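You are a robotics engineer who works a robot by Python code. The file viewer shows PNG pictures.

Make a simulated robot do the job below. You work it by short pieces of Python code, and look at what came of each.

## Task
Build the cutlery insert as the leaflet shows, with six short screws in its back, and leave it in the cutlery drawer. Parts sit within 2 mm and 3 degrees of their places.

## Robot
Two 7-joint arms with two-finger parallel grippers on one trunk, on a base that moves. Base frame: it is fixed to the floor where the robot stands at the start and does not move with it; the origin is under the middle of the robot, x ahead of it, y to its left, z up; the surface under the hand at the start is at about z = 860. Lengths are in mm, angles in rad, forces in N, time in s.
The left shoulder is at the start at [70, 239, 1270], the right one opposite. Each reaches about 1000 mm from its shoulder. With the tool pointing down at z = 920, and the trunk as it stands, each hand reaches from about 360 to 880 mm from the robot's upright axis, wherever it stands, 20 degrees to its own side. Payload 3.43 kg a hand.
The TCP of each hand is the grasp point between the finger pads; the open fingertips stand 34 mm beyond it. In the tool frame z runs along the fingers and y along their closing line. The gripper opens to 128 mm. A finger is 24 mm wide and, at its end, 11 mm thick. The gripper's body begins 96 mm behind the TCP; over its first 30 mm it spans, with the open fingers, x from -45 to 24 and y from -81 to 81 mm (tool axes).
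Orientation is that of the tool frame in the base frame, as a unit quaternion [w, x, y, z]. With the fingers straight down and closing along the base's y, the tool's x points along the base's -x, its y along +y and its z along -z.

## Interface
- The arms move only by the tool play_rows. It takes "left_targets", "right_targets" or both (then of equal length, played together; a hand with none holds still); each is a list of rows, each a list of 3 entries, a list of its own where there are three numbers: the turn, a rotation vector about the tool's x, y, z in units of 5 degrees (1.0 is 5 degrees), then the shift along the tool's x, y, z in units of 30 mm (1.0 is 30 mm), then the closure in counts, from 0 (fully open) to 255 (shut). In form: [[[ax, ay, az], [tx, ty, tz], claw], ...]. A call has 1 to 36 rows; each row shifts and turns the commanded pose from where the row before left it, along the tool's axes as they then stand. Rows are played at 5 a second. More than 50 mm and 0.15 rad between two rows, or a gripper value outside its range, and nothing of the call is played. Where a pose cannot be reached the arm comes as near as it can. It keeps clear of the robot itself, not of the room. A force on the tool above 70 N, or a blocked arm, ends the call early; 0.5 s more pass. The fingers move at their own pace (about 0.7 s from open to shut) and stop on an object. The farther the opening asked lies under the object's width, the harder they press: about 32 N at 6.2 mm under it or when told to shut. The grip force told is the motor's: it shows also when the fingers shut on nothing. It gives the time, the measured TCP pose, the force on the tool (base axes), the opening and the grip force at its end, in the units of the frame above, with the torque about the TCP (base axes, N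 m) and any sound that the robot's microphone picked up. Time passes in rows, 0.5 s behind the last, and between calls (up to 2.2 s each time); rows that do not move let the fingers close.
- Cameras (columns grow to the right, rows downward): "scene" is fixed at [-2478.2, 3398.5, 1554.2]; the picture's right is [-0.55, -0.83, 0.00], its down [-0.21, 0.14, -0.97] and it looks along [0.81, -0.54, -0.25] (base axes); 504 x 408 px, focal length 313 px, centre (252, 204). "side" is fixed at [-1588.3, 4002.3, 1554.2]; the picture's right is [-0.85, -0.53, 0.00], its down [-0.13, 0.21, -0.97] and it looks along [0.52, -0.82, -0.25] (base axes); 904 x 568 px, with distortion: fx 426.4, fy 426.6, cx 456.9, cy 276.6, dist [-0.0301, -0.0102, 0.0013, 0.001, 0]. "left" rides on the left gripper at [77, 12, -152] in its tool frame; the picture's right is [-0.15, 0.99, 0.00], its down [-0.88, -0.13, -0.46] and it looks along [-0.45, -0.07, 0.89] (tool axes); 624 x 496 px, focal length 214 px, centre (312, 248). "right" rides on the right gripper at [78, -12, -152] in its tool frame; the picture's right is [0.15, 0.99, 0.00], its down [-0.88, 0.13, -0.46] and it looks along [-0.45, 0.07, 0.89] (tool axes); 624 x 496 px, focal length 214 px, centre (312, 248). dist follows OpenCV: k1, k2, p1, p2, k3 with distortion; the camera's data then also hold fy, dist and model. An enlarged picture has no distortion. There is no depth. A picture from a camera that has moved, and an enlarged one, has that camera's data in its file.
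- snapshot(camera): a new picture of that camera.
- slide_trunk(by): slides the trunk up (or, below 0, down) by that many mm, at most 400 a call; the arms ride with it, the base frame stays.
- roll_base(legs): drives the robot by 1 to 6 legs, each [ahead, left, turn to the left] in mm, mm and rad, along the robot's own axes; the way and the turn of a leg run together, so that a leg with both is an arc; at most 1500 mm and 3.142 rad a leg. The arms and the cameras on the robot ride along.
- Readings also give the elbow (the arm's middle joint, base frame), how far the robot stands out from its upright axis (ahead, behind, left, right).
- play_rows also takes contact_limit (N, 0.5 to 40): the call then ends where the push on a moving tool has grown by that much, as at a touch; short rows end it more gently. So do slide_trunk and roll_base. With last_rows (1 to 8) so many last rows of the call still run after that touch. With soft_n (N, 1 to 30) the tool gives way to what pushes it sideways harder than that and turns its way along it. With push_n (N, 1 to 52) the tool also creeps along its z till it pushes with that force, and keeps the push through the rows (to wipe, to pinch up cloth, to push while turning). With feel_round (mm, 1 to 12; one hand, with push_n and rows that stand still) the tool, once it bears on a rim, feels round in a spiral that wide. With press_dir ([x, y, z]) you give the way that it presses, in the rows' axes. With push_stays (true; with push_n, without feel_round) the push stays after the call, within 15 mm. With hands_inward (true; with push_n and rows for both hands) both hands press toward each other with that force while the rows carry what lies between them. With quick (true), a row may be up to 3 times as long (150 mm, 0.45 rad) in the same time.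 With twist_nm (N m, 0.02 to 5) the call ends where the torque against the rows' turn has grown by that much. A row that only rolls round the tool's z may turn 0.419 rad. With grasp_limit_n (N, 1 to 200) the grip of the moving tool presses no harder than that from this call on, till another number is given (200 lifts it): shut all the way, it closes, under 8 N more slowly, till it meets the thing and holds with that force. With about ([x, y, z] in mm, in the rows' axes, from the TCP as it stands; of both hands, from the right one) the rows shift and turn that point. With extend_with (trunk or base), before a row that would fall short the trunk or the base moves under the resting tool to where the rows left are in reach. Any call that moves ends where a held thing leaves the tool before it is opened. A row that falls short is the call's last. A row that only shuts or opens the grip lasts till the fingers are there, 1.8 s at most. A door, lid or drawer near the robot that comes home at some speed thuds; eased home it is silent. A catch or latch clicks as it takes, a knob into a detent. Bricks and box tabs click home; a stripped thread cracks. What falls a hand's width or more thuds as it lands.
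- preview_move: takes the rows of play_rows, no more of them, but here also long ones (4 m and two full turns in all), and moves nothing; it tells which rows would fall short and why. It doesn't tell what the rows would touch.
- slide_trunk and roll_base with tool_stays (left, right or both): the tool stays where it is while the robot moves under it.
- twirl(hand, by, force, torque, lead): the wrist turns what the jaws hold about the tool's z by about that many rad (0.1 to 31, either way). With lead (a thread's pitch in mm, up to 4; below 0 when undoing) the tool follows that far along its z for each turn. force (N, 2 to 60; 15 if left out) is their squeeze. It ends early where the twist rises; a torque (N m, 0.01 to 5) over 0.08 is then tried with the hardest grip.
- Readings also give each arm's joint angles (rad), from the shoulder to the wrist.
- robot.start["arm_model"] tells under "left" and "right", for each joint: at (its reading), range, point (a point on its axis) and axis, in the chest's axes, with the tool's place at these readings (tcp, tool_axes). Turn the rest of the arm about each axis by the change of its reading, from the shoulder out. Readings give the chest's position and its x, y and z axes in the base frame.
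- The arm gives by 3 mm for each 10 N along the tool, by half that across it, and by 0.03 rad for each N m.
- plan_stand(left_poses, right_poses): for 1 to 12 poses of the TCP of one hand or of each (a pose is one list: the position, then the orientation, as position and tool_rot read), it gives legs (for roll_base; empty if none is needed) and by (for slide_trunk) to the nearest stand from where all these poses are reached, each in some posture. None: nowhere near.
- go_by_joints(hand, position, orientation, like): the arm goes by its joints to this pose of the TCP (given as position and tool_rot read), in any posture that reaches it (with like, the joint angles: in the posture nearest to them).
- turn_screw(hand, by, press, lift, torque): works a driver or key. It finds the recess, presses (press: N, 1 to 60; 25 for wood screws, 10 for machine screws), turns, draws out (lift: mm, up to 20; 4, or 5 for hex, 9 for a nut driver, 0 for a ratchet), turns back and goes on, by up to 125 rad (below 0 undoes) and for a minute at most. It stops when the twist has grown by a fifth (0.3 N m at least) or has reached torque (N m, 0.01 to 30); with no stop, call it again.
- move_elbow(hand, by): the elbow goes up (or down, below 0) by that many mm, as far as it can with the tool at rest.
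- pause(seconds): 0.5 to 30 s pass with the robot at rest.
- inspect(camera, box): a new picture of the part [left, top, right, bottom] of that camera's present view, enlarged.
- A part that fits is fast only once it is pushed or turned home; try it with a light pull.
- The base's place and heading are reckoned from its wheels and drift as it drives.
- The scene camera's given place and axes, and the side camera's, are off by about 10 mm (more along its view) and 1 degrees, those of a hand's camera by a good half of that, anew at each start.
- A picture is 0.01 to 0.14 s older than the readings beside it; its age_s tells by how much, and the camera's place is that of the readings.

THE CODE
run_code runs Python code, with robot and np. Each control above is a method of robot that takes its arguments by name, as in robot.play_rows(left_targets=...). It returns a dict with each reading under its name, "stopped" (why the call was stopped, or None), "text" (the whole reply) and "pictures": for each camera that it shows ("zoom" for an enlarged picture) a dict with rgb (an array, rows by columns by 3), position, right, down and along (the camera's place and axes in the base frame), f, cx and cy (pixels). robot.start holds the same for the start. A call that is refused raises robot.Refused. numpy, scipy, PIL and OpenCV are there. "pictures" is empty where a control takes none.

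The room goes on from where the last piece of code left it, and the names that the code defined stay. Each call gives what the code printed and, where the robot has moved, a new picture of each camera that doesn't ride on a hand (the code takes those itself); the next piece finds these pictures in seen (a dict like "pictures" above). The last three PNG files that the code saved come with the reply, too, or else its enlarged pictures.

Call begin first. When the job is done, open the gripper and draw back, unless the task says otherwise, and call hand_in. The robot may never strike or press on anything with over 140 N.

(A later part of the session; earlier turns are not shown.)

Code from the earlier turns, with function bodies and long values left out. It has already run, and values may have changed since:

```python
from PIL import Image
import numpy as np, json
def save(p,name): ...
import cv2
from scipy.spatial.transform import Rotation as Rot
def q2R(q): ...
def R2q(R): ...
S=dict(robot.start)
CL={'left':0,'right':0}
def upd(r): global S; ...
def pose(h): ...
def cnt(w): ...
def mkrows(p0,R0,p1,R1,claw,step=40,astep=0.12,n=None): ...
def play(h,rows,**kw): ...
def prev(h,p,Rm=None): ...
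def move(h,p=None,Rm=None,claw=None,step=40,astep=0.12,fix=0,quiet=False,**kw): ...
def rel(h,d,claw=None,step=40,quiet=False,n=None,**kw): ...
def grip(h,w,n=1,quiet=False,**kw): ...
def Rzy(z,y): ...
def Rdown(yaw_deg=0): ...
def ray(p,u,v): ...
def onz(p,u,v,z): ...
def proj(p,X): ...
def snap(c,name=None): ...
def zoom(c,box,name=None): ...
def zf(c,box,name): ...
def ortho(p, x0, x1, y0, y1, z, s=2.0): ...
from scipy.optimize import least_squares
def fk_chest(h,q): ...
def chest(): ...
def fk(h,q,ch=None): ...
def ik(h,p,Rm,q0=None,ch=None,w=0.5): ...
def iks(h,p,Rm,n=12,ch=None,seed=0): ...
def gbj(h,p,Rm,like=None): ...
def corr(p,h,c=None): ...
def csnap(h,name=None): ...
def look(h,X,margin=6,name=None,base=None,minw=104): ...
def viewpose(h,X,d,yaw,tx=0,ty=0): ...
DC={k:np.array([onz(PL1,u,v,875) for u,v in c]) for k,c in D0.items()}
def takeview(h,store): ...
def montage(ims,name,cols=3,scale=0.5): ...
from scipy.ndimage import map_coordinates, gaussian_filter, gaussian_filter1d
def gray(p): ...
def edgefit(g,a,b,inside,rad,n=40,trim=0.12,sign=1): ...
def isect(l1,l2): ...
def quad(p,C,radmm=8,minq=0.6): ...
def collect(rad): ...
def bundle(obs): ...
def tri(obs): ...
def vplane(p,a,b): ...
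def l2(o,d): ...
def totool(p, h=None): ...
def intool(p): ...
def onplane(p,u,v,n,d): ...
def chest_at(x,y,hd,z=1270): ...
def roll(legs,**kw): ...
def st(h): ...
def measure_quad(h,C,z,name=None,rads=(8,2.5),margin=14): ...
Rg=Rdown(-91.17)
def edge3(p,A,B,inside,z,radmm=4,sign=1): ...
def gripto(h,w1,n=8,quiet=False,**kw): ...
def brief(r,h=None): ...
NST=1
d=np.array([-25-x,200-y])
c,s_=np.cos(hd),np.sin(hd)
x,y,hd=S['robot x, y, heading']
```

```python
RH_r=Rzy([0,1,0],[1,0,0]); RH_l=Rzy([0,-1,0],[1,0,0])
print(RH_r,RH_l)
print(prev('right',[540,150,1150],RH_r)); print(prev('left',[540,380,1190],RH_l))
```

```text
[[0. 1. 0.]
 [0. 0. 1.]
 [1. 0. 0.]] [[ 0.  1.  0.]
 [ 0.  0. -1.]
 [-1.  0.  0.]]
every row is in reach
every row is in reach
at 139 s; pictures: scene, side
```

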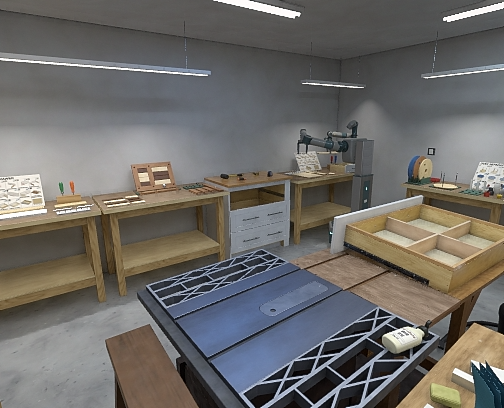

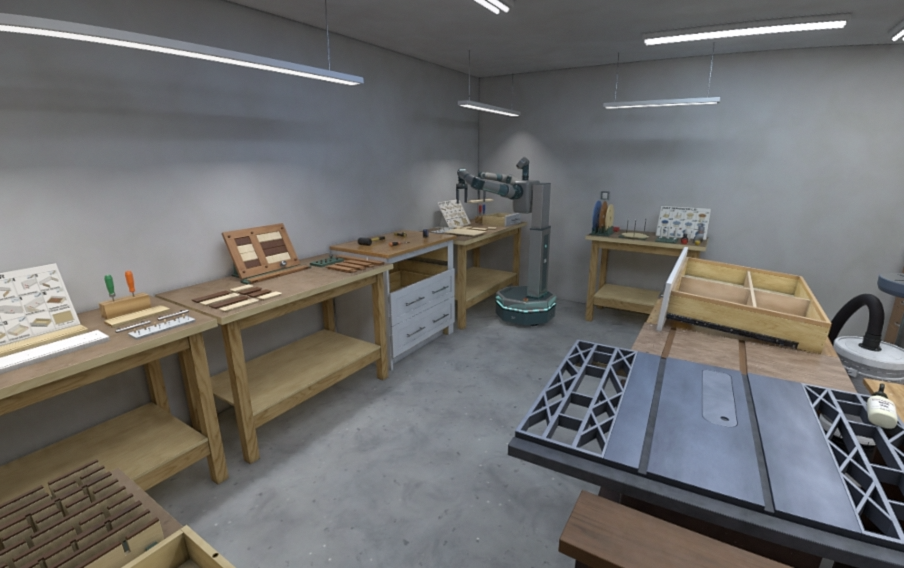

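```python
move('right',[540,150,1150],RH_r,step=30,astep=0.1); st('right')
move('left',[540,380,1190],RH_l); st('left')
upd(robot.pause(seconds=1)); P=csnap('left','a.png')
zs=zoom('side',[430,160,520,230],'b.png')
```

```text
t=143.3 stop=None
 right p=[540.3, 150.0, 1148.4] z=[-0.003, 1.0, 0.001] y=[1.0, 0.003, -0.005] F=[-0.1, 0.0, -2.4] T=[-0.08, -0.02, -0.01] w=65.7 g=31.7
  q [0.852, 0.798, -0.878, 1.95, -0.757, 0.705, -1.126] elbow [312.3, -328.1, 1072.7] out [613.0, 299.0, 716.0, 614.0]
t=148.0 stop=None
 left p=[541.1, 379.1, 1191.9] z=[0.004, -1.0, -0.004] y=[1.0, 0.004, 0.0] F=[0.8, 0.0, 0.2] T=[0.01, -0.01, -0.01] w=128.0 g=0.1
  q [1.094, 1.114, -1.122, 1.88, 2.882, -0.859, -1.471] elbow [262.4, 811.8, 1175.6] out [629.0, 299.0, 693.0, 615.0]
at 149 s; pictures: scene, side, a.png, b.png
```

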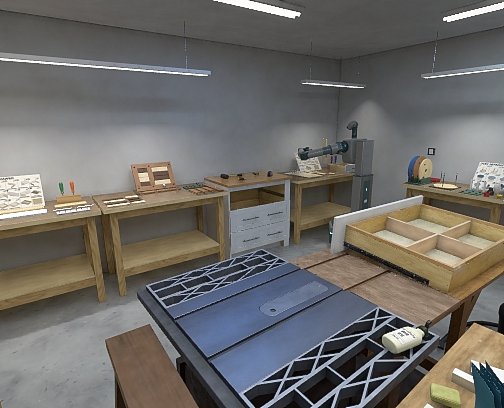

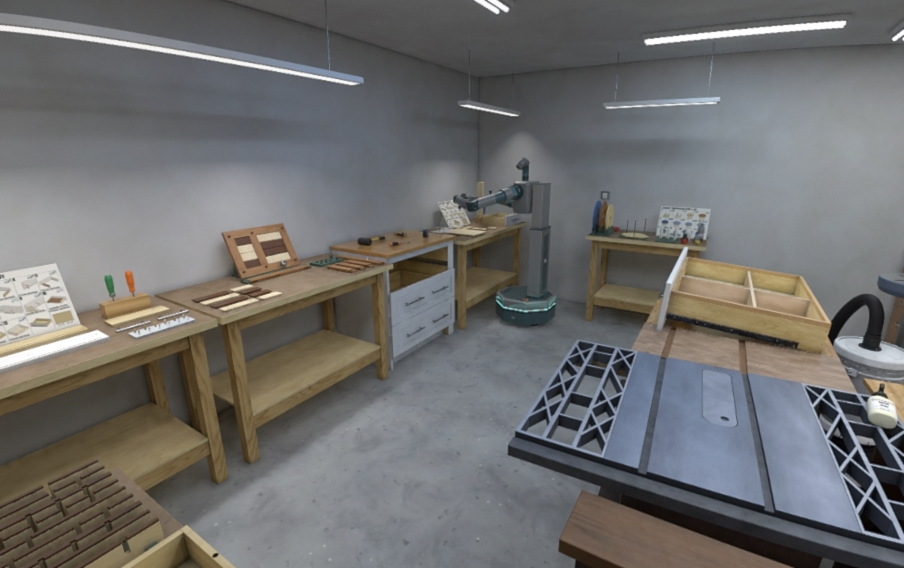

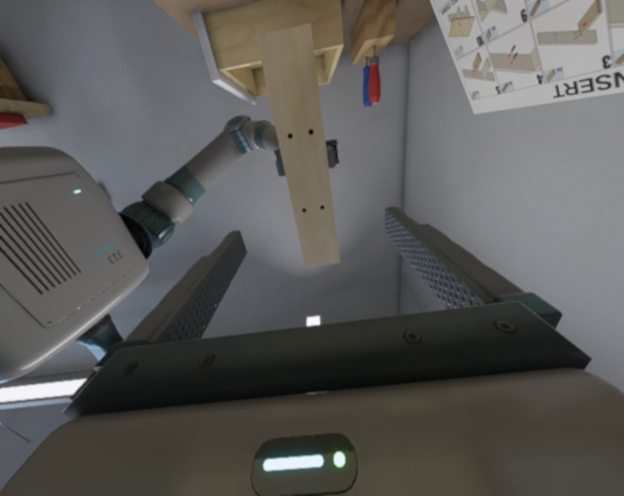

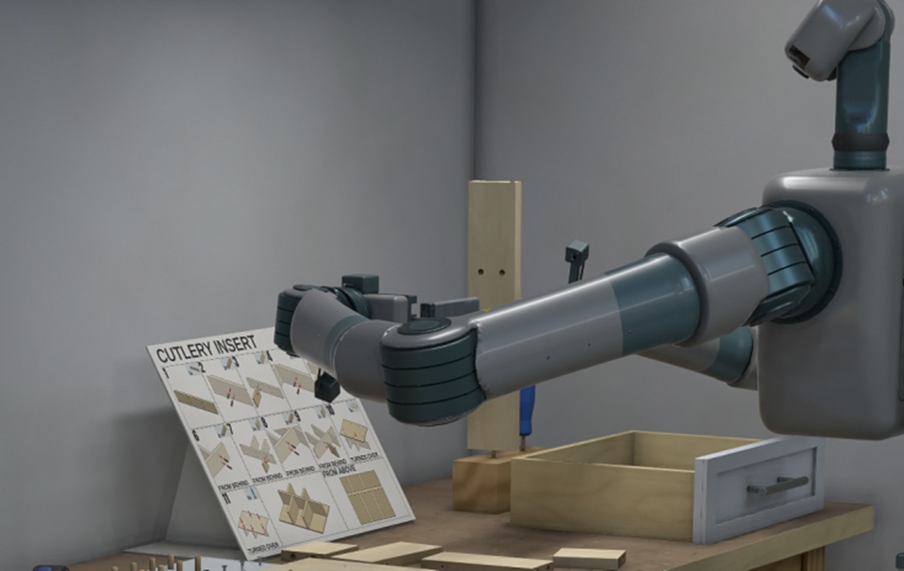

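```python
def blob(p,uv,rpx,dark=True):
    # centre of a dark round spot near uv; rpx: its radius in px
    g=gray(p); u,v=uv; R_=int(rpx*2.2+4)
    x0,y0=int(max(0,u-R_)),int(max(0,v-R_)); sub=g[y0:int(v+R_),x0:int(u+R_)]
    if not dark: sub=255-sub
    sm=gaussian_filter(sub,max(0.7,rpx/3))
    bg=np.percentile(sub,70); iy,ix=np.unravel_index(np.argmin(sm),sm.shape)
    thr=bg-0.3*(bg-sm[iy,ix])
    n,lab=cv2.connectedComponents((gaussian_filter(sub,0.6)<thr).astype(np.uint8))
    m=(lab==lab[iy,ix]).astype(np.uint8)
    cs,_=cv2.findContours(m,cv2.RETR_EXTERNAL,cv2.CHAIN_APPROX_NONE)
    mm=np.zeros_like(m); cv2.fillConvexPoly(mm,cv2.convexHull(cs[0]),1)
    ys,xs=np.nonzero(mm)
    return np.array([xs.mean()+x0+.5,ys.mean()+y0+.5]),np.sqrt(len(xs)/np.pi)
def fitpose(obs,model,p0,R0):
    # obs: list of (pic,uv,index)
    def f(x):
        Rm=R0@Rot.from_rotvec(x[3:]*0.005).as_matrix(); out=[]
        for p,uv,i in obs:
            Xp=p0+x[:3]+Rm@model[i]; out.append((proj(p,Xp)-uv)*((Xp-p['position'])@p['along'])/p['f'])
        return np.r_[np.concatenate(out),x*0.01]
    s=least_squares(f,np.zeros(6)); return p0+s.x[:3],R0@Rot.from_rotvec(s.x[3:]*0.005).as_matrix(),s.fun[:-6].reshape(-1,2)
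C=np.array([onplane(P,u,v,[0,1,0],184) for u,v in [(261,33),(311,24),(339,263),(305,266)]]); print(C)
zr=look('left',C,10,'a.png')
q_=quad(zr,C,4,0.35); print(q_)
for uv in [(290,136),(311,131),(304,210),(322,207)]:
    Xh=onplane(P,*uv,[0,1,0],184); c,rp=blob(zr,proj(zr,Xh),4); print(onplane(zr,*c,[0,1,0],184),rp)
```

```text
[[ 513.65  184.    998.23]
 [ 573.66  184.   1000.26]
 [ 570.32  184.   1332.49]
 [ 506.14  184.   1328.1 ]]
[array([242.53,  37.51]), None, None, array([326.1 , 480.99])]
[ 524.75  184.   1110.27] 5.670035141386943
[ 555.01  184.   1110.29] 5.585191925620057
[ 524.76  184.   1221.02] 4.442433223290478
[ 555.12  184.   1221.13] 4.370193722368317
at 149 s; pictures: a.png
```

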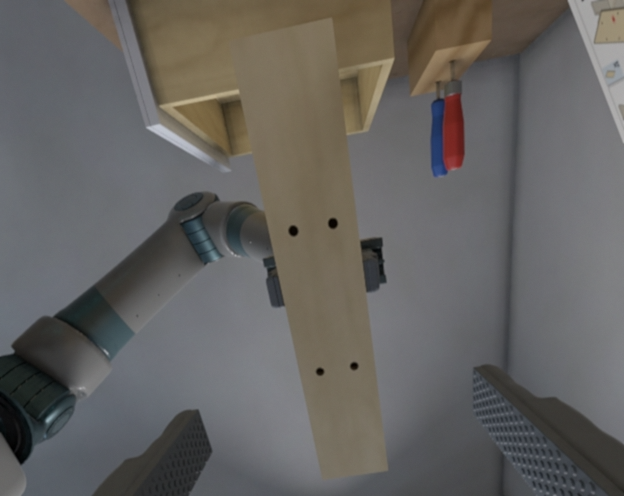

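```python
move('left',[540,260,1185],RH_l,claw=cnt(95),fix=1,quiet=True)
move('left',[540,205,1185],RH_l,contact_limit=5)
r=move('left',[540,205,1185],RH_l,quiet=True)
gripto('left',64,8,quiet=True); r=gripto('left',50,2); brief(r,'right')
P=csnap('left','a.png'); P=csnap('right','b.png')
```

```text
t=154.0 stop=None
 left p=[542.6, 206.6, 1185.8] z=[0.004, -1.0, -0.006] y=[1.0, 0.004, -0.006] F=[-0.1, 0.2, 0.9] T=[0.02, -0.06, -0.02] w=95.3 g=0.1
t=157.9 stop=None
 left p=[540.4, 202.9, 1183.6] z=[0.002, -1.0, 0.004] y=[1.0, 0.002, -0.002] F=[2.5, 1.1, 0.4] T=[0.01, 0.01, -0.02] w=65.8 g=31.9
 extra {'left_mean force': [1.93, 0.31, 0.14], 'right_mean force': [-1.66, -0.28, -2.27]}
t=157.9 stop=None
 right p=[540.7, 148.6, 1149.8] z=[-0.009, 1.0, 0.001] y=[1.0, 0.009, -0.003] F=[-1.2, -0.2, -2.0] T=[-0.05, -0.08, 0.08] w=65.7 g=31.7
 extra {'left_mean force': [1.93, 0.31, 0.14], 'right_mean force': [-1.66, -0.28, -2.27]}
at 158 s; pictures: scene, side, a.png, b.png
```

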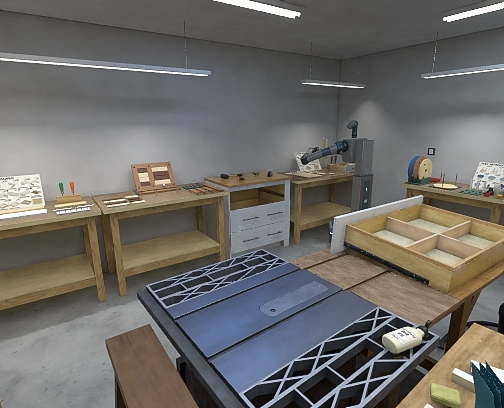

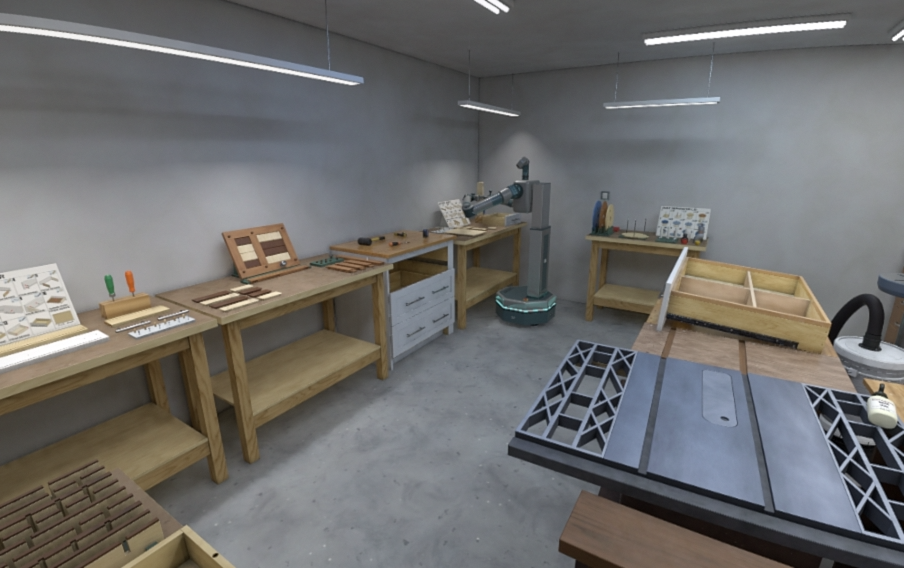

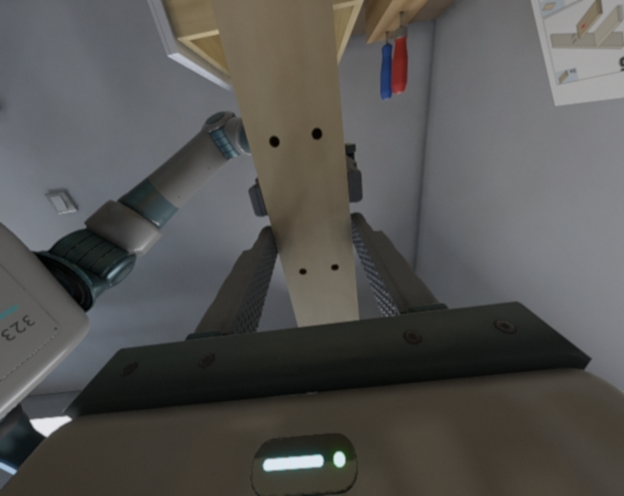

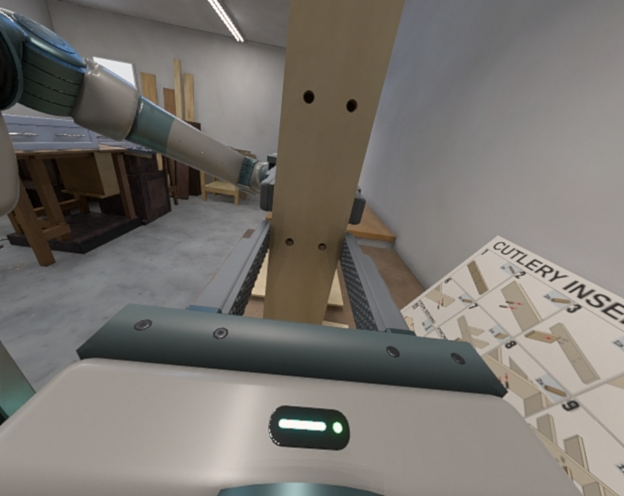

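```python
st('left');st('right')
def elbow(h,by):
    r=upd(robot.move_elbow(hand=h,by=by)); print(h,'elbow',r[h+'_elbow'],r[h+'_joint angles'],r['stopped'],{k:v for k,v in r.items() if 'leant' in k}); return r
r=gripto('right',100,3); brief(r,'left')
rel('right',[0,-45,0],quiet=True)
elbow('right',150); 
move('right',[540,-20,1200],Rdown(-45)); st('right')
rel('left',[0,60,0],step=20); st('left')
```

```text
q [0.998, 0.752, -1.012, 1.984, 2.347, -0.569, -1.033] elbow [352.2, 711.7, 1102.5] out [613.0, 299.0, 595.0, 615.0]
  q [0.845, 0.799, -0.885, 1.946, -0.747, 0.707, -1.148] elbow [312.1, -331.1, 1074.6] out [613.0, 299.0, 595.0, 615.0]
t=159.8 stop=None
 right p=[540.5, 149.0, 1150.3] z=[0.003, 1.0, 0.001] y=[1.0, -0.003, -0.003] F=[0.0, 0.4, -0.2] T=[0.01, 0.01, -0.01] w=99.7 g=0.1
 extra {'left_mean force': [0.29, 0.19, -0.02], 'right_mean force': [-0.31, -0.05, -0.26]}
t=159.8 stop=None
 left p=[540.1, 202.8, 1183.2] z=[-0.004, -1.0, 0.0] y=[1.0, -0.004, -0.004] F=[-0.4, 0.3, 0.3] T=[0.08, 0.0, 0.02] w=65.8 g=31.8
 extra {'left_mean force': [0.29, 0.19, -0.02], 'right_mean force': [-0.31, -0.05, -0.26]}
right elbow [318.8, -380.9, 1224.0] [1.429, 0.998, -1.702, 1.934, 0.122, 0.642, -1.922] None {}
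t=166.7 stop=None
 right p=[542.5, -18.9, 1200.5] z=[-0.001, 0.003, -1.0] y=[0.707, 0.707, 0.001] F=[0.3, 0.3, 0.0] T=[0.01, 0.0, -0.02] w=99.7 g=0.1
  q [2.356, 0.649, -2.196, 1.899, -1.018, 1.319, -1.374] elbow [328.4, -279.9, 1505.4] out [612.0, 299.0, 595.0, 562.0]
t=167.8 stop=None
 left p=[536.4, 262.7, 1182.3] z=[0.0, -1.0, 0.0] y=[1.0, 0.0, 0.0] F=[-0.1, 1.0, -1.1] T=[0.06, -0.02, -0.04] w=65.8 g=31.9
  q [0.925, 0.853, -0.906, 1.983, 2.447, -0.684, -1.11] elbow [314.3, 745.9, 1100.7] out [611.0, 299.0, 632.0, 561.0]
at 168 s; pictures: scene, side
```

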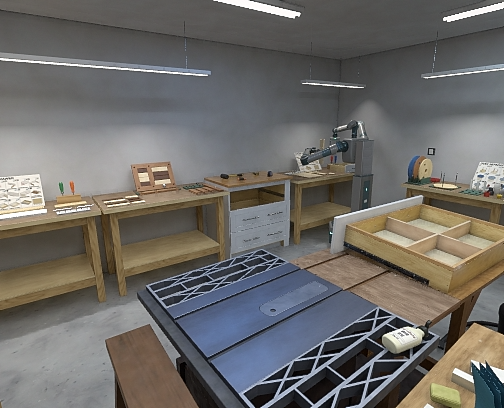

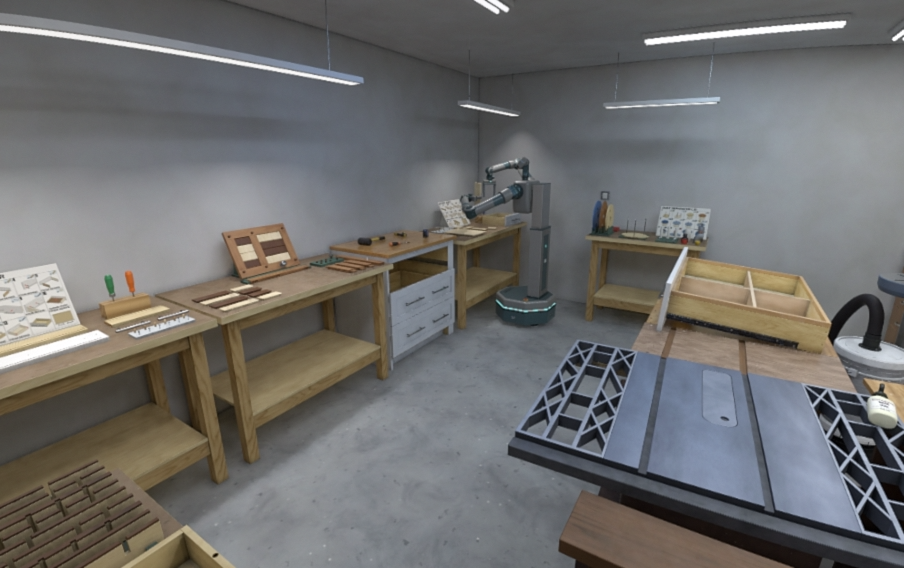

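```python
move('right',[560,-120,1200],Rdown(0),claw=0,quiet=True); st('right')
print(prev('left',[540,330,1120],Rdown(0)))
move('left',[540,330,1150],Rdown(0),step=30,astep=0.1); st('left')
upd(robot.pause(seconds=1)); P=csnap('right','a.png'); PLs=csnap('left','b.png')
```

```text
q [2.292, 0.852, -2.121, 1.817, -1.129, 1.494, -2.323] elbow [302.3, -345.2, 1449.7] out [621.0, 299.0, 631.0, 629.0]
every row is in reach
t=175.0 stop=None
 left p=[542.9, 331.3, 1151.8] z=[0.006, 0.002, -1.0] y=[0.004, 1.0, 0.002] F=[0.9, 0.2, -1.1] T=[0.03, -0.07, 0.03] w=65.8 g=32.0
  q [2.012, 0.567, -1.822, 1.911, 1.911, -1.447, 1.272] elbow [409.3, 641.2, 1418.3] out [621.0, 299.0, 517.0, 630.0]
at 176 s; pictures: scene, side, a.png, b.png
```

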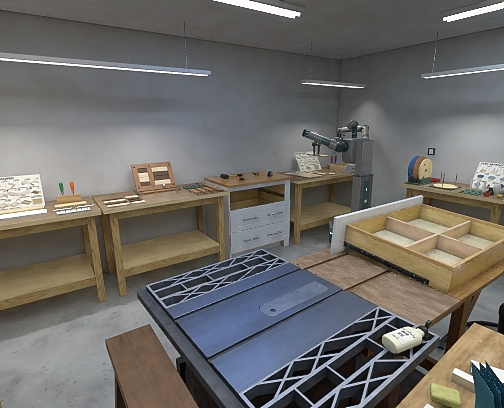

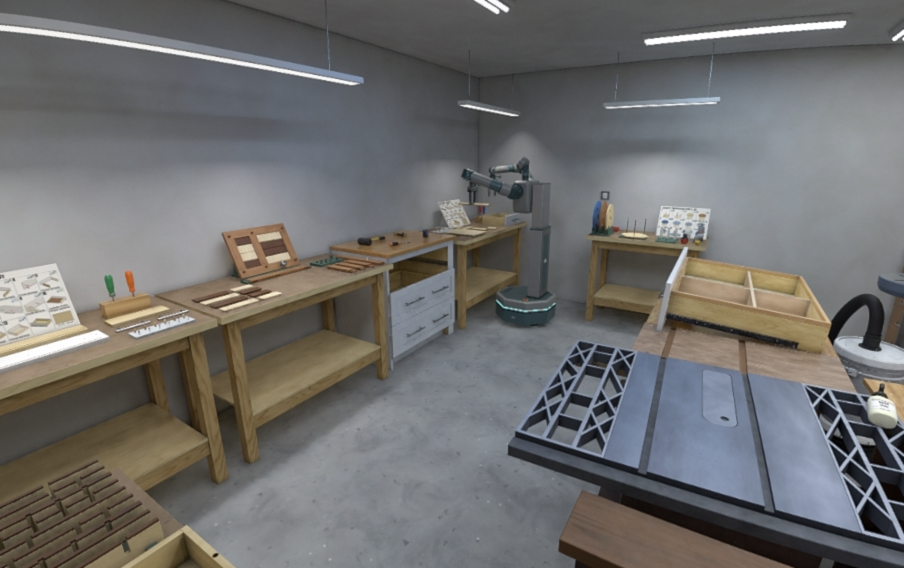

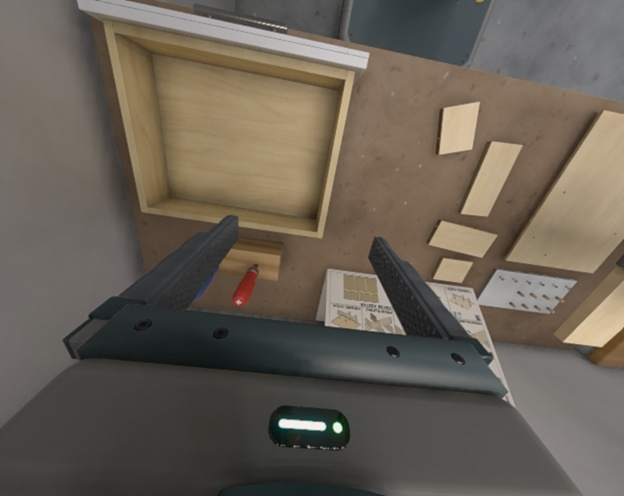

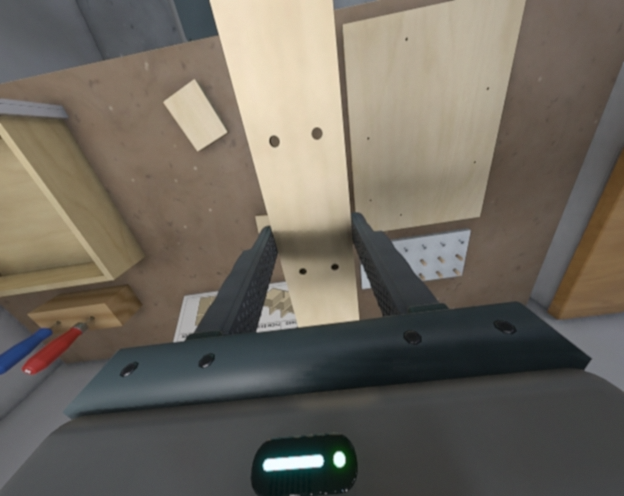

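```python
za=corr(zoom('right',[520,255,624,355],'a.png'),'right')
DN={}
for k in DC:
    C0=DC[k]
    C,zr,ok=measure_quad('right',C0,875,rads=(16,5,2.5),margin=18); DN[k]=C; print(k,ok,(C-C0).mean(0),[round(float(np.linalg.norm(C[i]-C[i-1])),1) for i in range(4)])
for n,uv in dict(a=(151,54),b=(338,88),c=(318,210),d=(168,193)).items(): print('floor',n,onz(P,*uv,868))
for n,uv in dict(a=(104,20),b=(355,70),c=(322,238),d=(140,212)).items(): print('rim',n,onz(P,*uv,950))
print(tri([(P,(322,238)),(PLs,(111,281))]),tri([(P,(366,70)),(PLs,(68,118))]))
zb=corr(zoom('right',[70,0,390,254],'b.png'),'right')
```

```text
S1 [True, True, True, True] [ 7.13 -0.89 -0.45] [82.8, 66.1, 82.8, 66.2]
L1 [True, True, True, True] [ 7.79 -1.3   0.32] [153.5, 66.4, 153.5, 66.5]
L2 [True, True, True, True] [ 7.49 -1.18  0.25] [66.4, 153.8, 66.4, 153.9]
S2 [True, True, True, True] [ 7.38 -1.36  0.26] [66.5, 83.4, 66.5, 83.4]
floor a [ 380.65 -426.96  868.  ]
floor b [380.29 -91.58 868.  ]
floor c [617.2  -91.55 868.  ]
floor d [ 627.03 -435.06  868.  ]
rim a [ 367.82 -434.8   950.  ]
rim b [370.22 -76.89 950.  ]
rim c [651.49 -80.03 950.  ]
rim d [ 647.53 -444.24  950.  ]
(array([645.22, -81.68, 963.35]), [0.4, 0.4]) (array([362.77, -50.01, 887.23]), [10.69, 10.69])
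at 176 s; pictures: a.png, b.png
```

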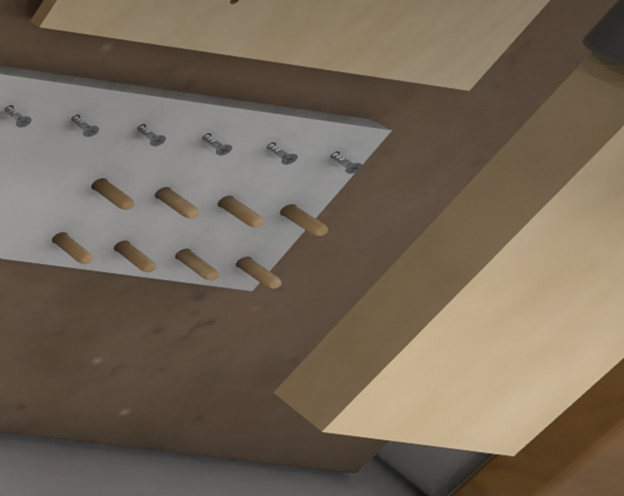

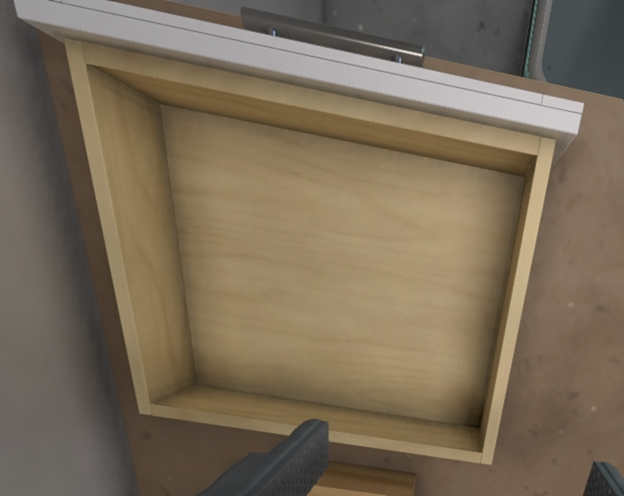

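```python
DC=DN
move('right',[600,-190,1230],Rdown(0),quiet=True); st('right')
print(prev('left',[557,35,900],Rdown(0)))
move('left',[557,100,1050],Rdown(0),quiet=True)
move('left',[557,35,915],Rdown(0),step=25,fix=1); st('left')
r=rel('left',[0,0,-26],step=1.5,contact_limit=4)
```

```text
q [2.292, 0.881, -2.129, 1.583, -1.136, 1.595, -2.56] elbow [295.1, -353.8, 1446.4] out [659.0, 299.0, 517.0, 638.0]
every row is in reach
t=183.3 stop=None
 left p=[558.0, 34.1, 915.3] z=[-0.002, 0.004, -1.0] y=[0.004, 1.0, 0.004] F=[0.9, -0.8, 0.7] T=[0.0, -0.02, -0.01] w=65.8 g=31.4
  q [1.602, -0.15, -1.955, 1.33, 1.698, -1.203, 1.447] elbow [483.2, 343.2, 1271.4] out [659.0, 299.0, 305.0, 640.0]
t=187.1 stop=stopped in row 16 (left hand): the force on the tool changed by as much as was asked; the 
 left p=[558.6, 32.1, 896.6] z=[0.002, -0.0, -1.0] y=[0.002, 1.0, 0.0] F=[-0.4, 1.1, 0.1] T=[-0.06, -0.1, -0.01] w=65.8 g=31.1
at 187 s; pictures: scene, side
```

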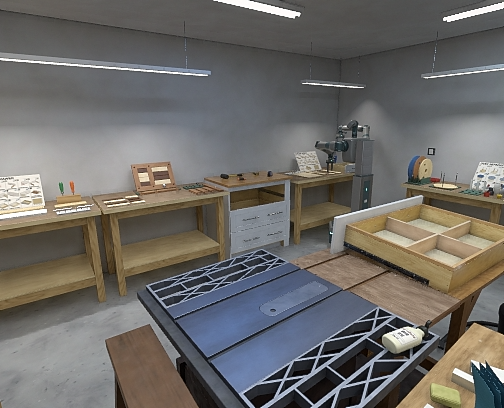

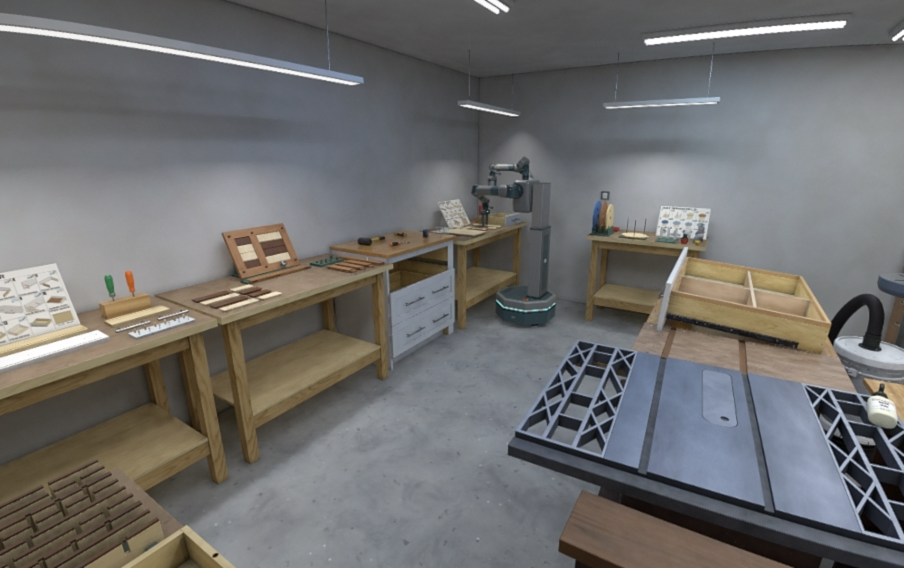

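```python
gripto('left',85,4,quiet=True)
rel('left',[0,0,80],claw=cnt(85),quiet=True)
p,Rm=viewpose('left',[540,60,875],330,-60,8,-25); print(p,prev('left',p,Rm))
move('left',p,Rm,claw=0); st('left'); upd(robot.pause(seconds=1))
PA=csnap('left','a.png')
RL=np.array([[374,1,875],[708,1,875],[708,67,875],[374,67,875.]])
za=look('left',RL,10,'b.png')
```

```text
[ 542.41   68.56 1069.  ] every row is in reach
t=193.2 stop=None
 left p=[543.6, 71.0, 1071.0] z=[0.122, -0.417, -0.901] y=[0.883, 0.459, -0.093] F=[-0.1, 0.7, 0.1] T=[-0.03, 0.01, 0.01] w=128.1 g=0.0
  q [1.749, 0.229, -1.738, 1.841, 1.548, -0.976, 0.572] elbow [483.4, 504.7, 1334.2] out [659.0, 299.0, 365.0, 639.0]
at 194 s; pictures: scene, side, a.png, b.png
```

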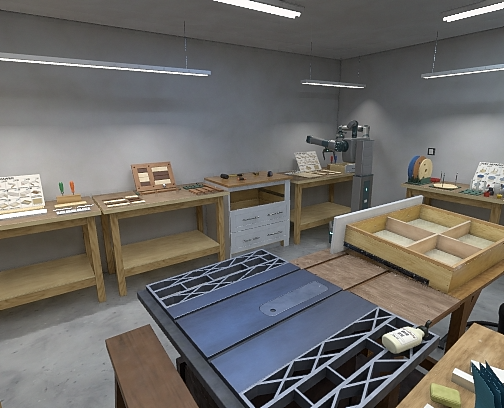

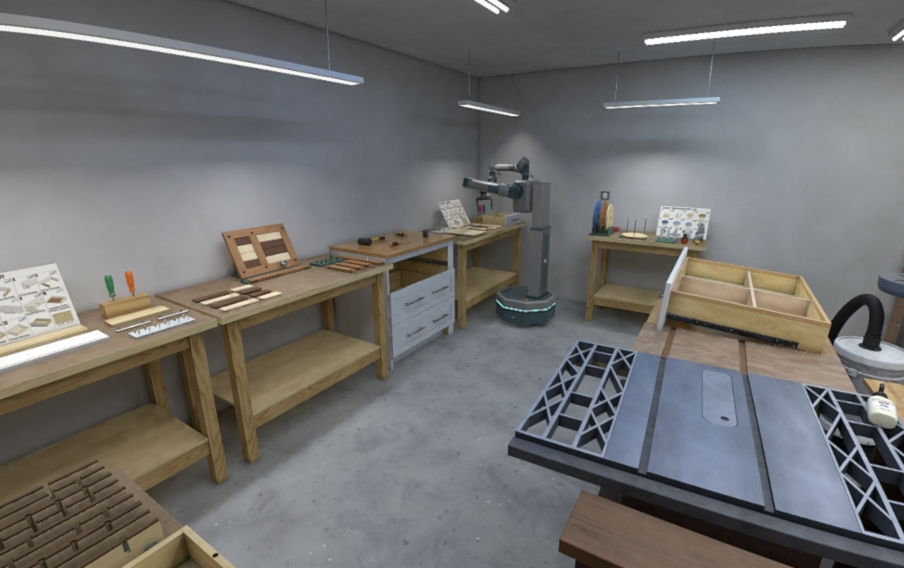

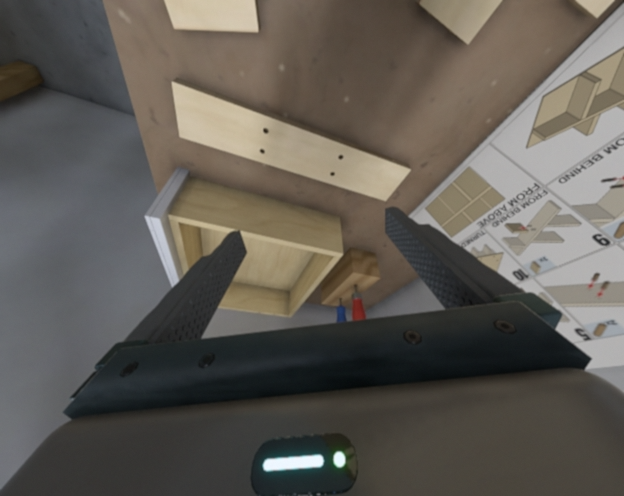

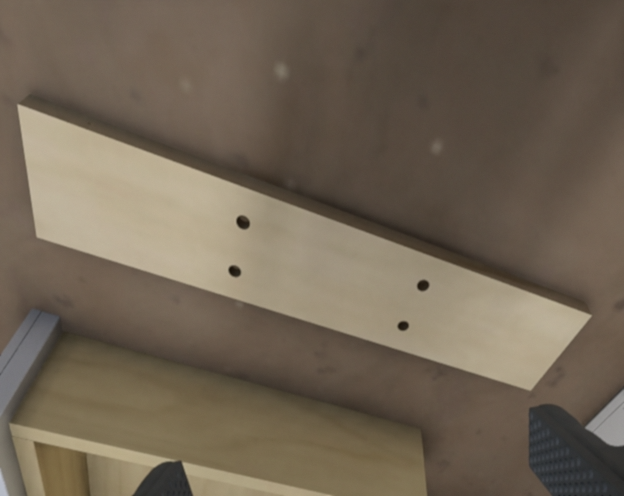

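```python
def rect_face(p,A,B,z0,z1,s=8):
    A=np.array(A,float);B=np.array(B,float); n=int(np.linalg.norm((B-A)[:2])*s); zs=np.arange(z1+2,z0-2,-1/s)
    t=np.linspace(0,1,n); Xs=A[None,None,:]+(B-A)[None,None,:]*t[None,:,None]+np.zeros((len(zs),1,1)); Xs=Xs.copy(); Xs[:,:,2]=zs[:,None]
    d=Xs-p['position'];a=d@p['along']
    u=(p['cx']+p['f']*(d@p['right'])/a).astype(np.float32); v=(p['cy']+p['f']*(d@p['down'])/a).astype(np.float32)
    im=cv2.remap(np.ascontiguousarray(p['rgb']),u-.5,v-.5,cv2.INTER_CUBIC)
    return im
def faces(h,items,name,s=4):
    b=csnap(h); ims=[]
    for lab,C in items.items():
        c=C.mean(0)
        for i in range(4):
            A,B=C[i],C[(i+1)%4]; m=(A+B)/2; n=m-c; n[2]=0; n/=np.linalg.norm(n)
            v=b['position']-m; cs=v@n/np.linalg.norm(v)
            uv=proj(b,np.array([A,B]))
            if cs>0.25 and uv.min()>0 and uv[:,0].max()<624 and uv[:,1].max()<320:
                z=look(h,np.array([A,B,A-[0,0,15],B-[0,0,15]]),5,base=b)
                im=rect_face(z,A,B,860,875,s).astype(float); im=np.clip(im*150/np.median(im),0,255).astype(np.uint8).copy()
                im=np.pad(im,((16,2),(0,max(0,700-im.shape[1])),(0,0)))
                cv2.putText(im,'%s %d-%d (%d,%d)->(%d,%d)'%(lab,i,(i+1)%4,A[0],A[1],B[0],B[1]),(2,12),0,0.45,(255,255,255),1)
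                ims.append(im)
    w=max(i.shape[1] for i in ims); Image.fromarray(np.vstack([np.pad(i,((0,0),(0,w-i.shape[1]),(0,0))) for i in ims])).save(name)
RL,zr,ok=measure_quad('left',RL,875); print(RL,ok)
Rm=Rzy([0.05,-0.72,-0.7],[1,0,0]); p=np.array([540,330,1020.]); print(prev('left',p,Rm))
move('left',p,Rm); st('left'); upd(robot.pause(seconds=.6))
P=csnap('left','a.png'); faces('left',dict(DC,RL=RL),'b.png',3)
```

```text
[[370.09   0.53 875.  ]
 [704.84  -3.73 875.  ]
 [705.32  63.97 875.  ]
 [370.77  67.61 875.  ]] [True, True, True, True]
every row is in reach
t=196.9 stop=None
 left p=[542.5, 331.1, 1021.3] z=[0.048, -0.715, -0.698] y=[0.999, 0.034, 0.033] F=[-0.2, 0.5, 0.2] T=[-0.02, -0.01, 0.03] w=128.1 g=0.0
  q [1.429, 0.963, -1.632, 1.997, 1.899, -0.756, -0.74] elbow [332.5, 770.3, 1236.6] out [659.0, 299.0, 646.0, 639.0]
at 198 s; pictures: scene, side, a.png, b.png
```

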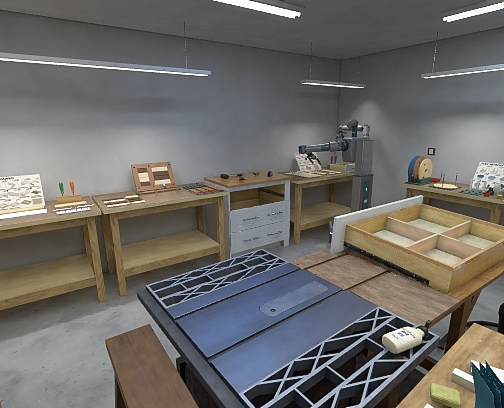

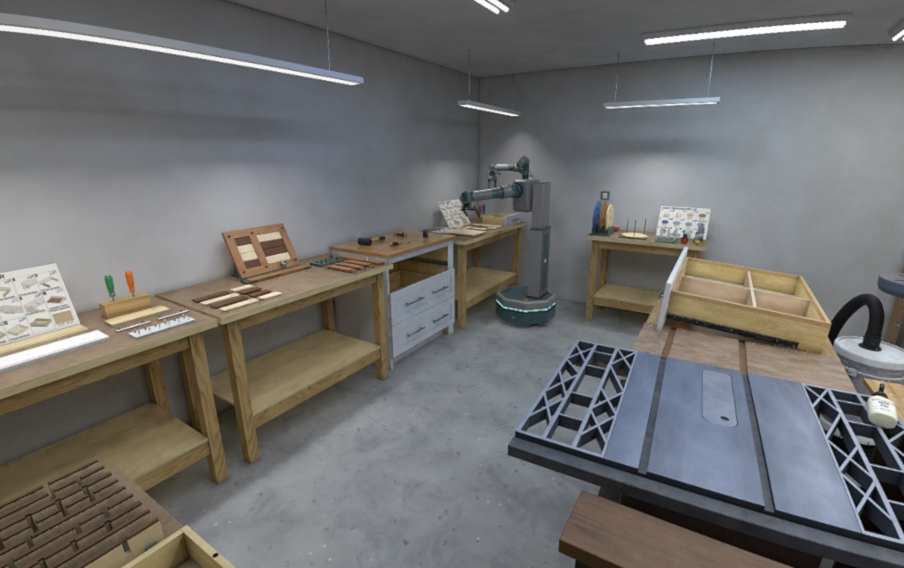

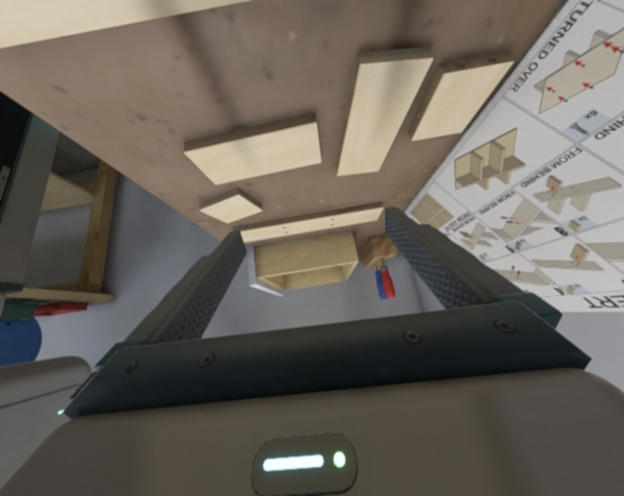

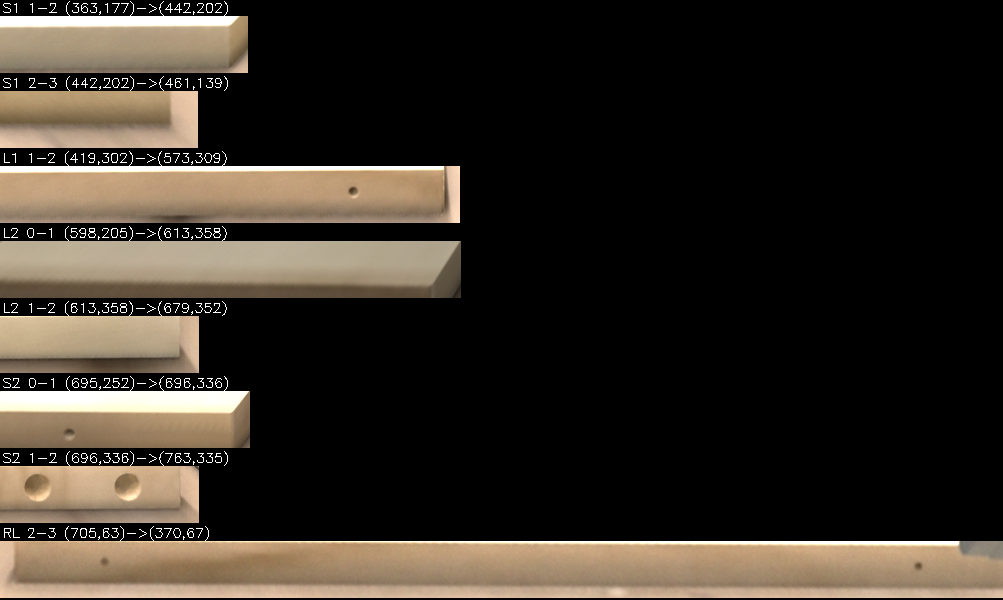

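```python
def survey(h,items,z=875,rads=(9,3)):
    b=csnap(h); out={}
    for k,C0 in items.items():
        uv=proj(b,C0)
        if uv.min()<3 or uv[:,0].max()>621 or uv[:,1].max()>300: continue
        C,zr,ok=measure_quad(h,C0,z,rads=rads,margin=14)
        if sum(ok)>=2:
            print('  ',k,sum(ok),(C-C0)[np.array(ok)].mean(0)[:2],[round(float(np.linalg.norm(C[i]-C[i-1])),1) for i in range(4)]); out[k]=C
    return out
print(S['robot x, y, heading'],S['chest position'],S['chest axes'],fk('left',S['left_joint angles'])[0],S['left_position'])
survey('left',dict(DC,RL=RL))
for p,Rm in [([560,300,1060],Rdown(-90)),([640,250,1060],Rdown(0)),([520,200,1020],Rzy([0.6,0.1,-0.8],[0,1,0]))]:
    move('left',p,Rm,quiet=True); upd(robot.pause(seconds=1))
    print(S['robot x, y, heading'],S['chest position'],S['chest axes'],fk('left',S['left_joint angles'])[0],S['left_position'],S['left_joint angles'])
    survey('left',dict(DC,RL=RL))
P=csnap('left','a.png'); faces('left',dict(DC),'b.png',3)
```

```text
[-5.7, 198.1, -0.001] [-1.4, 199.1, 1275.0] [[1.0, -0.0001, -0.0039], [0.0001, 1.0, 0.0002], [0.0039, -0.0002, 1.0]] [ 539.18  329.67 1023.02] [542.5, 331.0, 1021.4]
   S1 4 [-5.02 -0.63] [82.9, 67.1, 82.8, 67.2]
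   L1 4 [-5.26 -0.83] [154.0, 66.5, 153.9, 66.9]
   L2 4 [-4.4  -1.91] [67.2, 155.2, 67.2, 155.7]
   S2 4 [-3.16 -2.29] [67.6, 84.0, 67.6, 84.2]
   RL 4 [ 1.49 -4.62] [70.1, 336.7, 69.0, 319.0]
[-5.7, 198.1, -0.001] [-1.2, 197.7, 1275.4] [[1.0, -0.0001, -0.0042], [0.0001, 1.0, 0.001], [0.0042, -0.001, 1.0]] [ 553.63  296.16 1062.22] [558.9, 297.8, 1060.2] [1.806, 0.496, -1.827, 1.883, 1.723, -1.37, -0.22]
   L1 4 [-6.92 -2.19] [154.7, 66.7, 154.5, 66.6]
   L2 4 [-6.42 -2.09] [66.5, 154.7, 66.3, 154.4]
   S2 4 [-6.63 -2.03] [66.3, 83.2, 66.2, 83.2]
[-5.7, 198.1, -0.001] [-1.9, 197.0, 1270.5] [[1.0, -0.0001, -0.0044], [0.0001, 1.0, 0.0012], [0.0044, -0.0012, 1.0]] [ 633.19  248.93 1061.78] [638.1, 251.0, 1058.8] [1.833, 0.312, -1.906, 1.538, 1.831, -1.328, 1.15]
   L2 4 [-4.9  -0.36] [66.8, 154.5, 66.8, 154.6]
   S2 4 [-4.52 -0.29] [66.8, 83.7, 66.9, 83.7]
[-5.7, 198.1, -0.001] [-1.5, 197.5, 1267.1] [[1.0, -0.0001, -0.004], [0.0001, 1.0, 0.0017], [0.004, -0.0017, 1.0]] [ 516.08  198.35 1021.08] [519.7, 198.0, 1019.6] [1.918, 0.066, -2.094, 2.208, 1.063, -1.424, 2.278]
   L2 4 [-4.33  0.1 ] [67.0, 155.7, 67.4, 155.8]
   S2 4 [-3.35  0.42] [67.1, 84.2, 67.2, 84.3]
at 208 s; pictures: scene, side, a.png, b.png
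```

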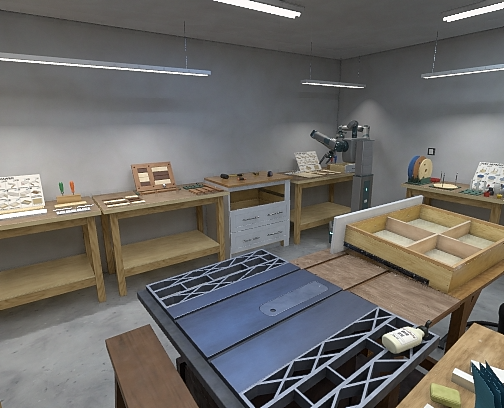

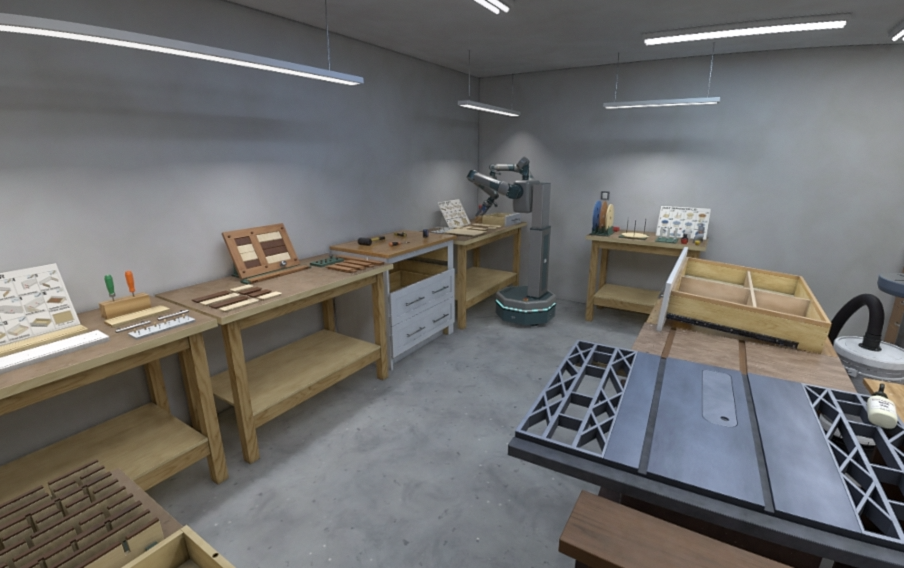

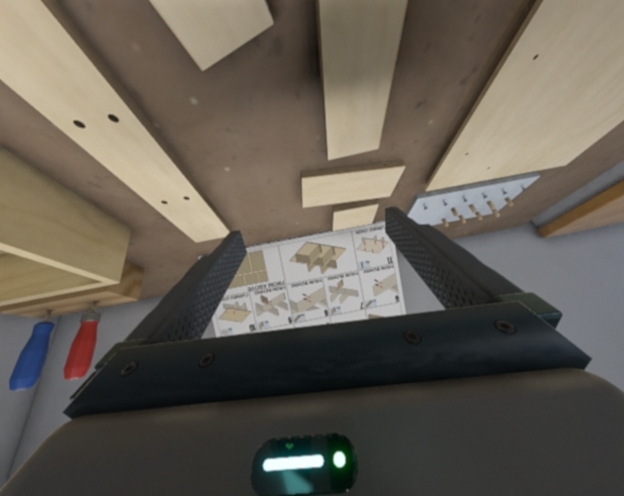

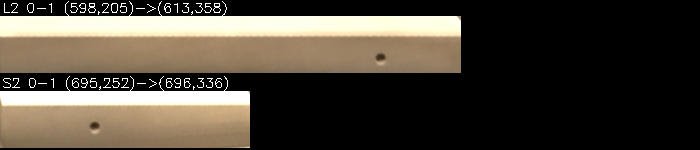

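```python
move('left',[560,420,1150],Rdown(0),quiet=True)
move('right',[560,-120,1200],Rdown(0),quiet=True); upd(robot.pause(seconds=1))
print(S['right_joint angles'],S['chest position'],S['chest axes'])
survey('right',dict(DC,RL=RL))
move('right',[600,60,1100],Rdown(0),quiet=True); upd(robot.pause(seconds=1))
print(S['right_joint angles'],S['chest position'],S['chest axes'])
survey('right',dict(DC,RL=RL))
Rm=Rzy([0.1,0.65,-0.75],[-0.7,0.7,0]);print(prev('right',[520,60,1030],Rm))
move('right',[520,60,1030],Rm,quiet=True); upd(robot.pause(seconds=1)); st('right')
survey('right',dict(DC,RL=RL))
P=csnap('right','a.png'); faces('right',dict(DC),'b.png',3)
```

```text
[2.283, 0.852, -2.126, 1.822, -1.134, 1.478, -2.323] [-1.6, 199.9, 1268.5] [[1.0, -0.0001, -0.0039], [0.0001, 1.0, 0.0003], [0.0039, -0.0003, 1.0]]
   S1 4 [ 0.9  -0.19] [82.9, 66.1, 82.8, 66.1]
   L1 4 [ 0.98 -0.31] [153.5, 66.4, 153.4, 66.4]
   L2 4 [ 1.02 -0.42] [66.4, 153.6, 66.4, 153.8]
   S2 4 [ 1.07 -0.48] [66.5, 83.3, 66.5, 83.3]
   RL 4 [ 1.65 -0.96] [67.0, 333.3, 67.3, 333.3]
[2.051, 0.476, -2.094, 1.747, -1.192, 1.234, -2.047] [-0.3, 198.5, 1269.6] [[1.0, -0.0001, -0.0044], [0.0001, 1.0, -0.0004], [0.0044, 0.0004, 1.0]]
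   S1 4 [-2.32  0.01] [83.0, 66.3, 83.0, 66.3]
   L1 4 [-2.29  0.22] [153.8, 66.5, 153.8, 66.6]
   L2 4 [-1.84  0.19] [66.6, 154.2, 66.6, 154.3]
   RL 4 [-1.11 -1.08] [66.9, 334.0, 67.5, 334.2]
every row is in reach
  q [0.981, 0.929, -0.976, 2.131, -1.571, 1.15, -3.005] elbow [304.9, -366.2, 1128.3] out [618.0, 299.0, 577.0, 649.0]
   S1 4 [-4.65 -0.82] [83.2, 67.3, 83.3, 67.2]
   L1 4 [-4.57  0.01] [154.0, 67.9, 154.3, 67.6]
   L2 4 [-4.33 -1.51] [65.9, 155.7, 66.1, 155.3]
   S2 4 [-5.13 -2.71] [65.7, 84.4, 65.7, 84.3]
at 221 s; pictures: scene, side, a.png, b.png
```

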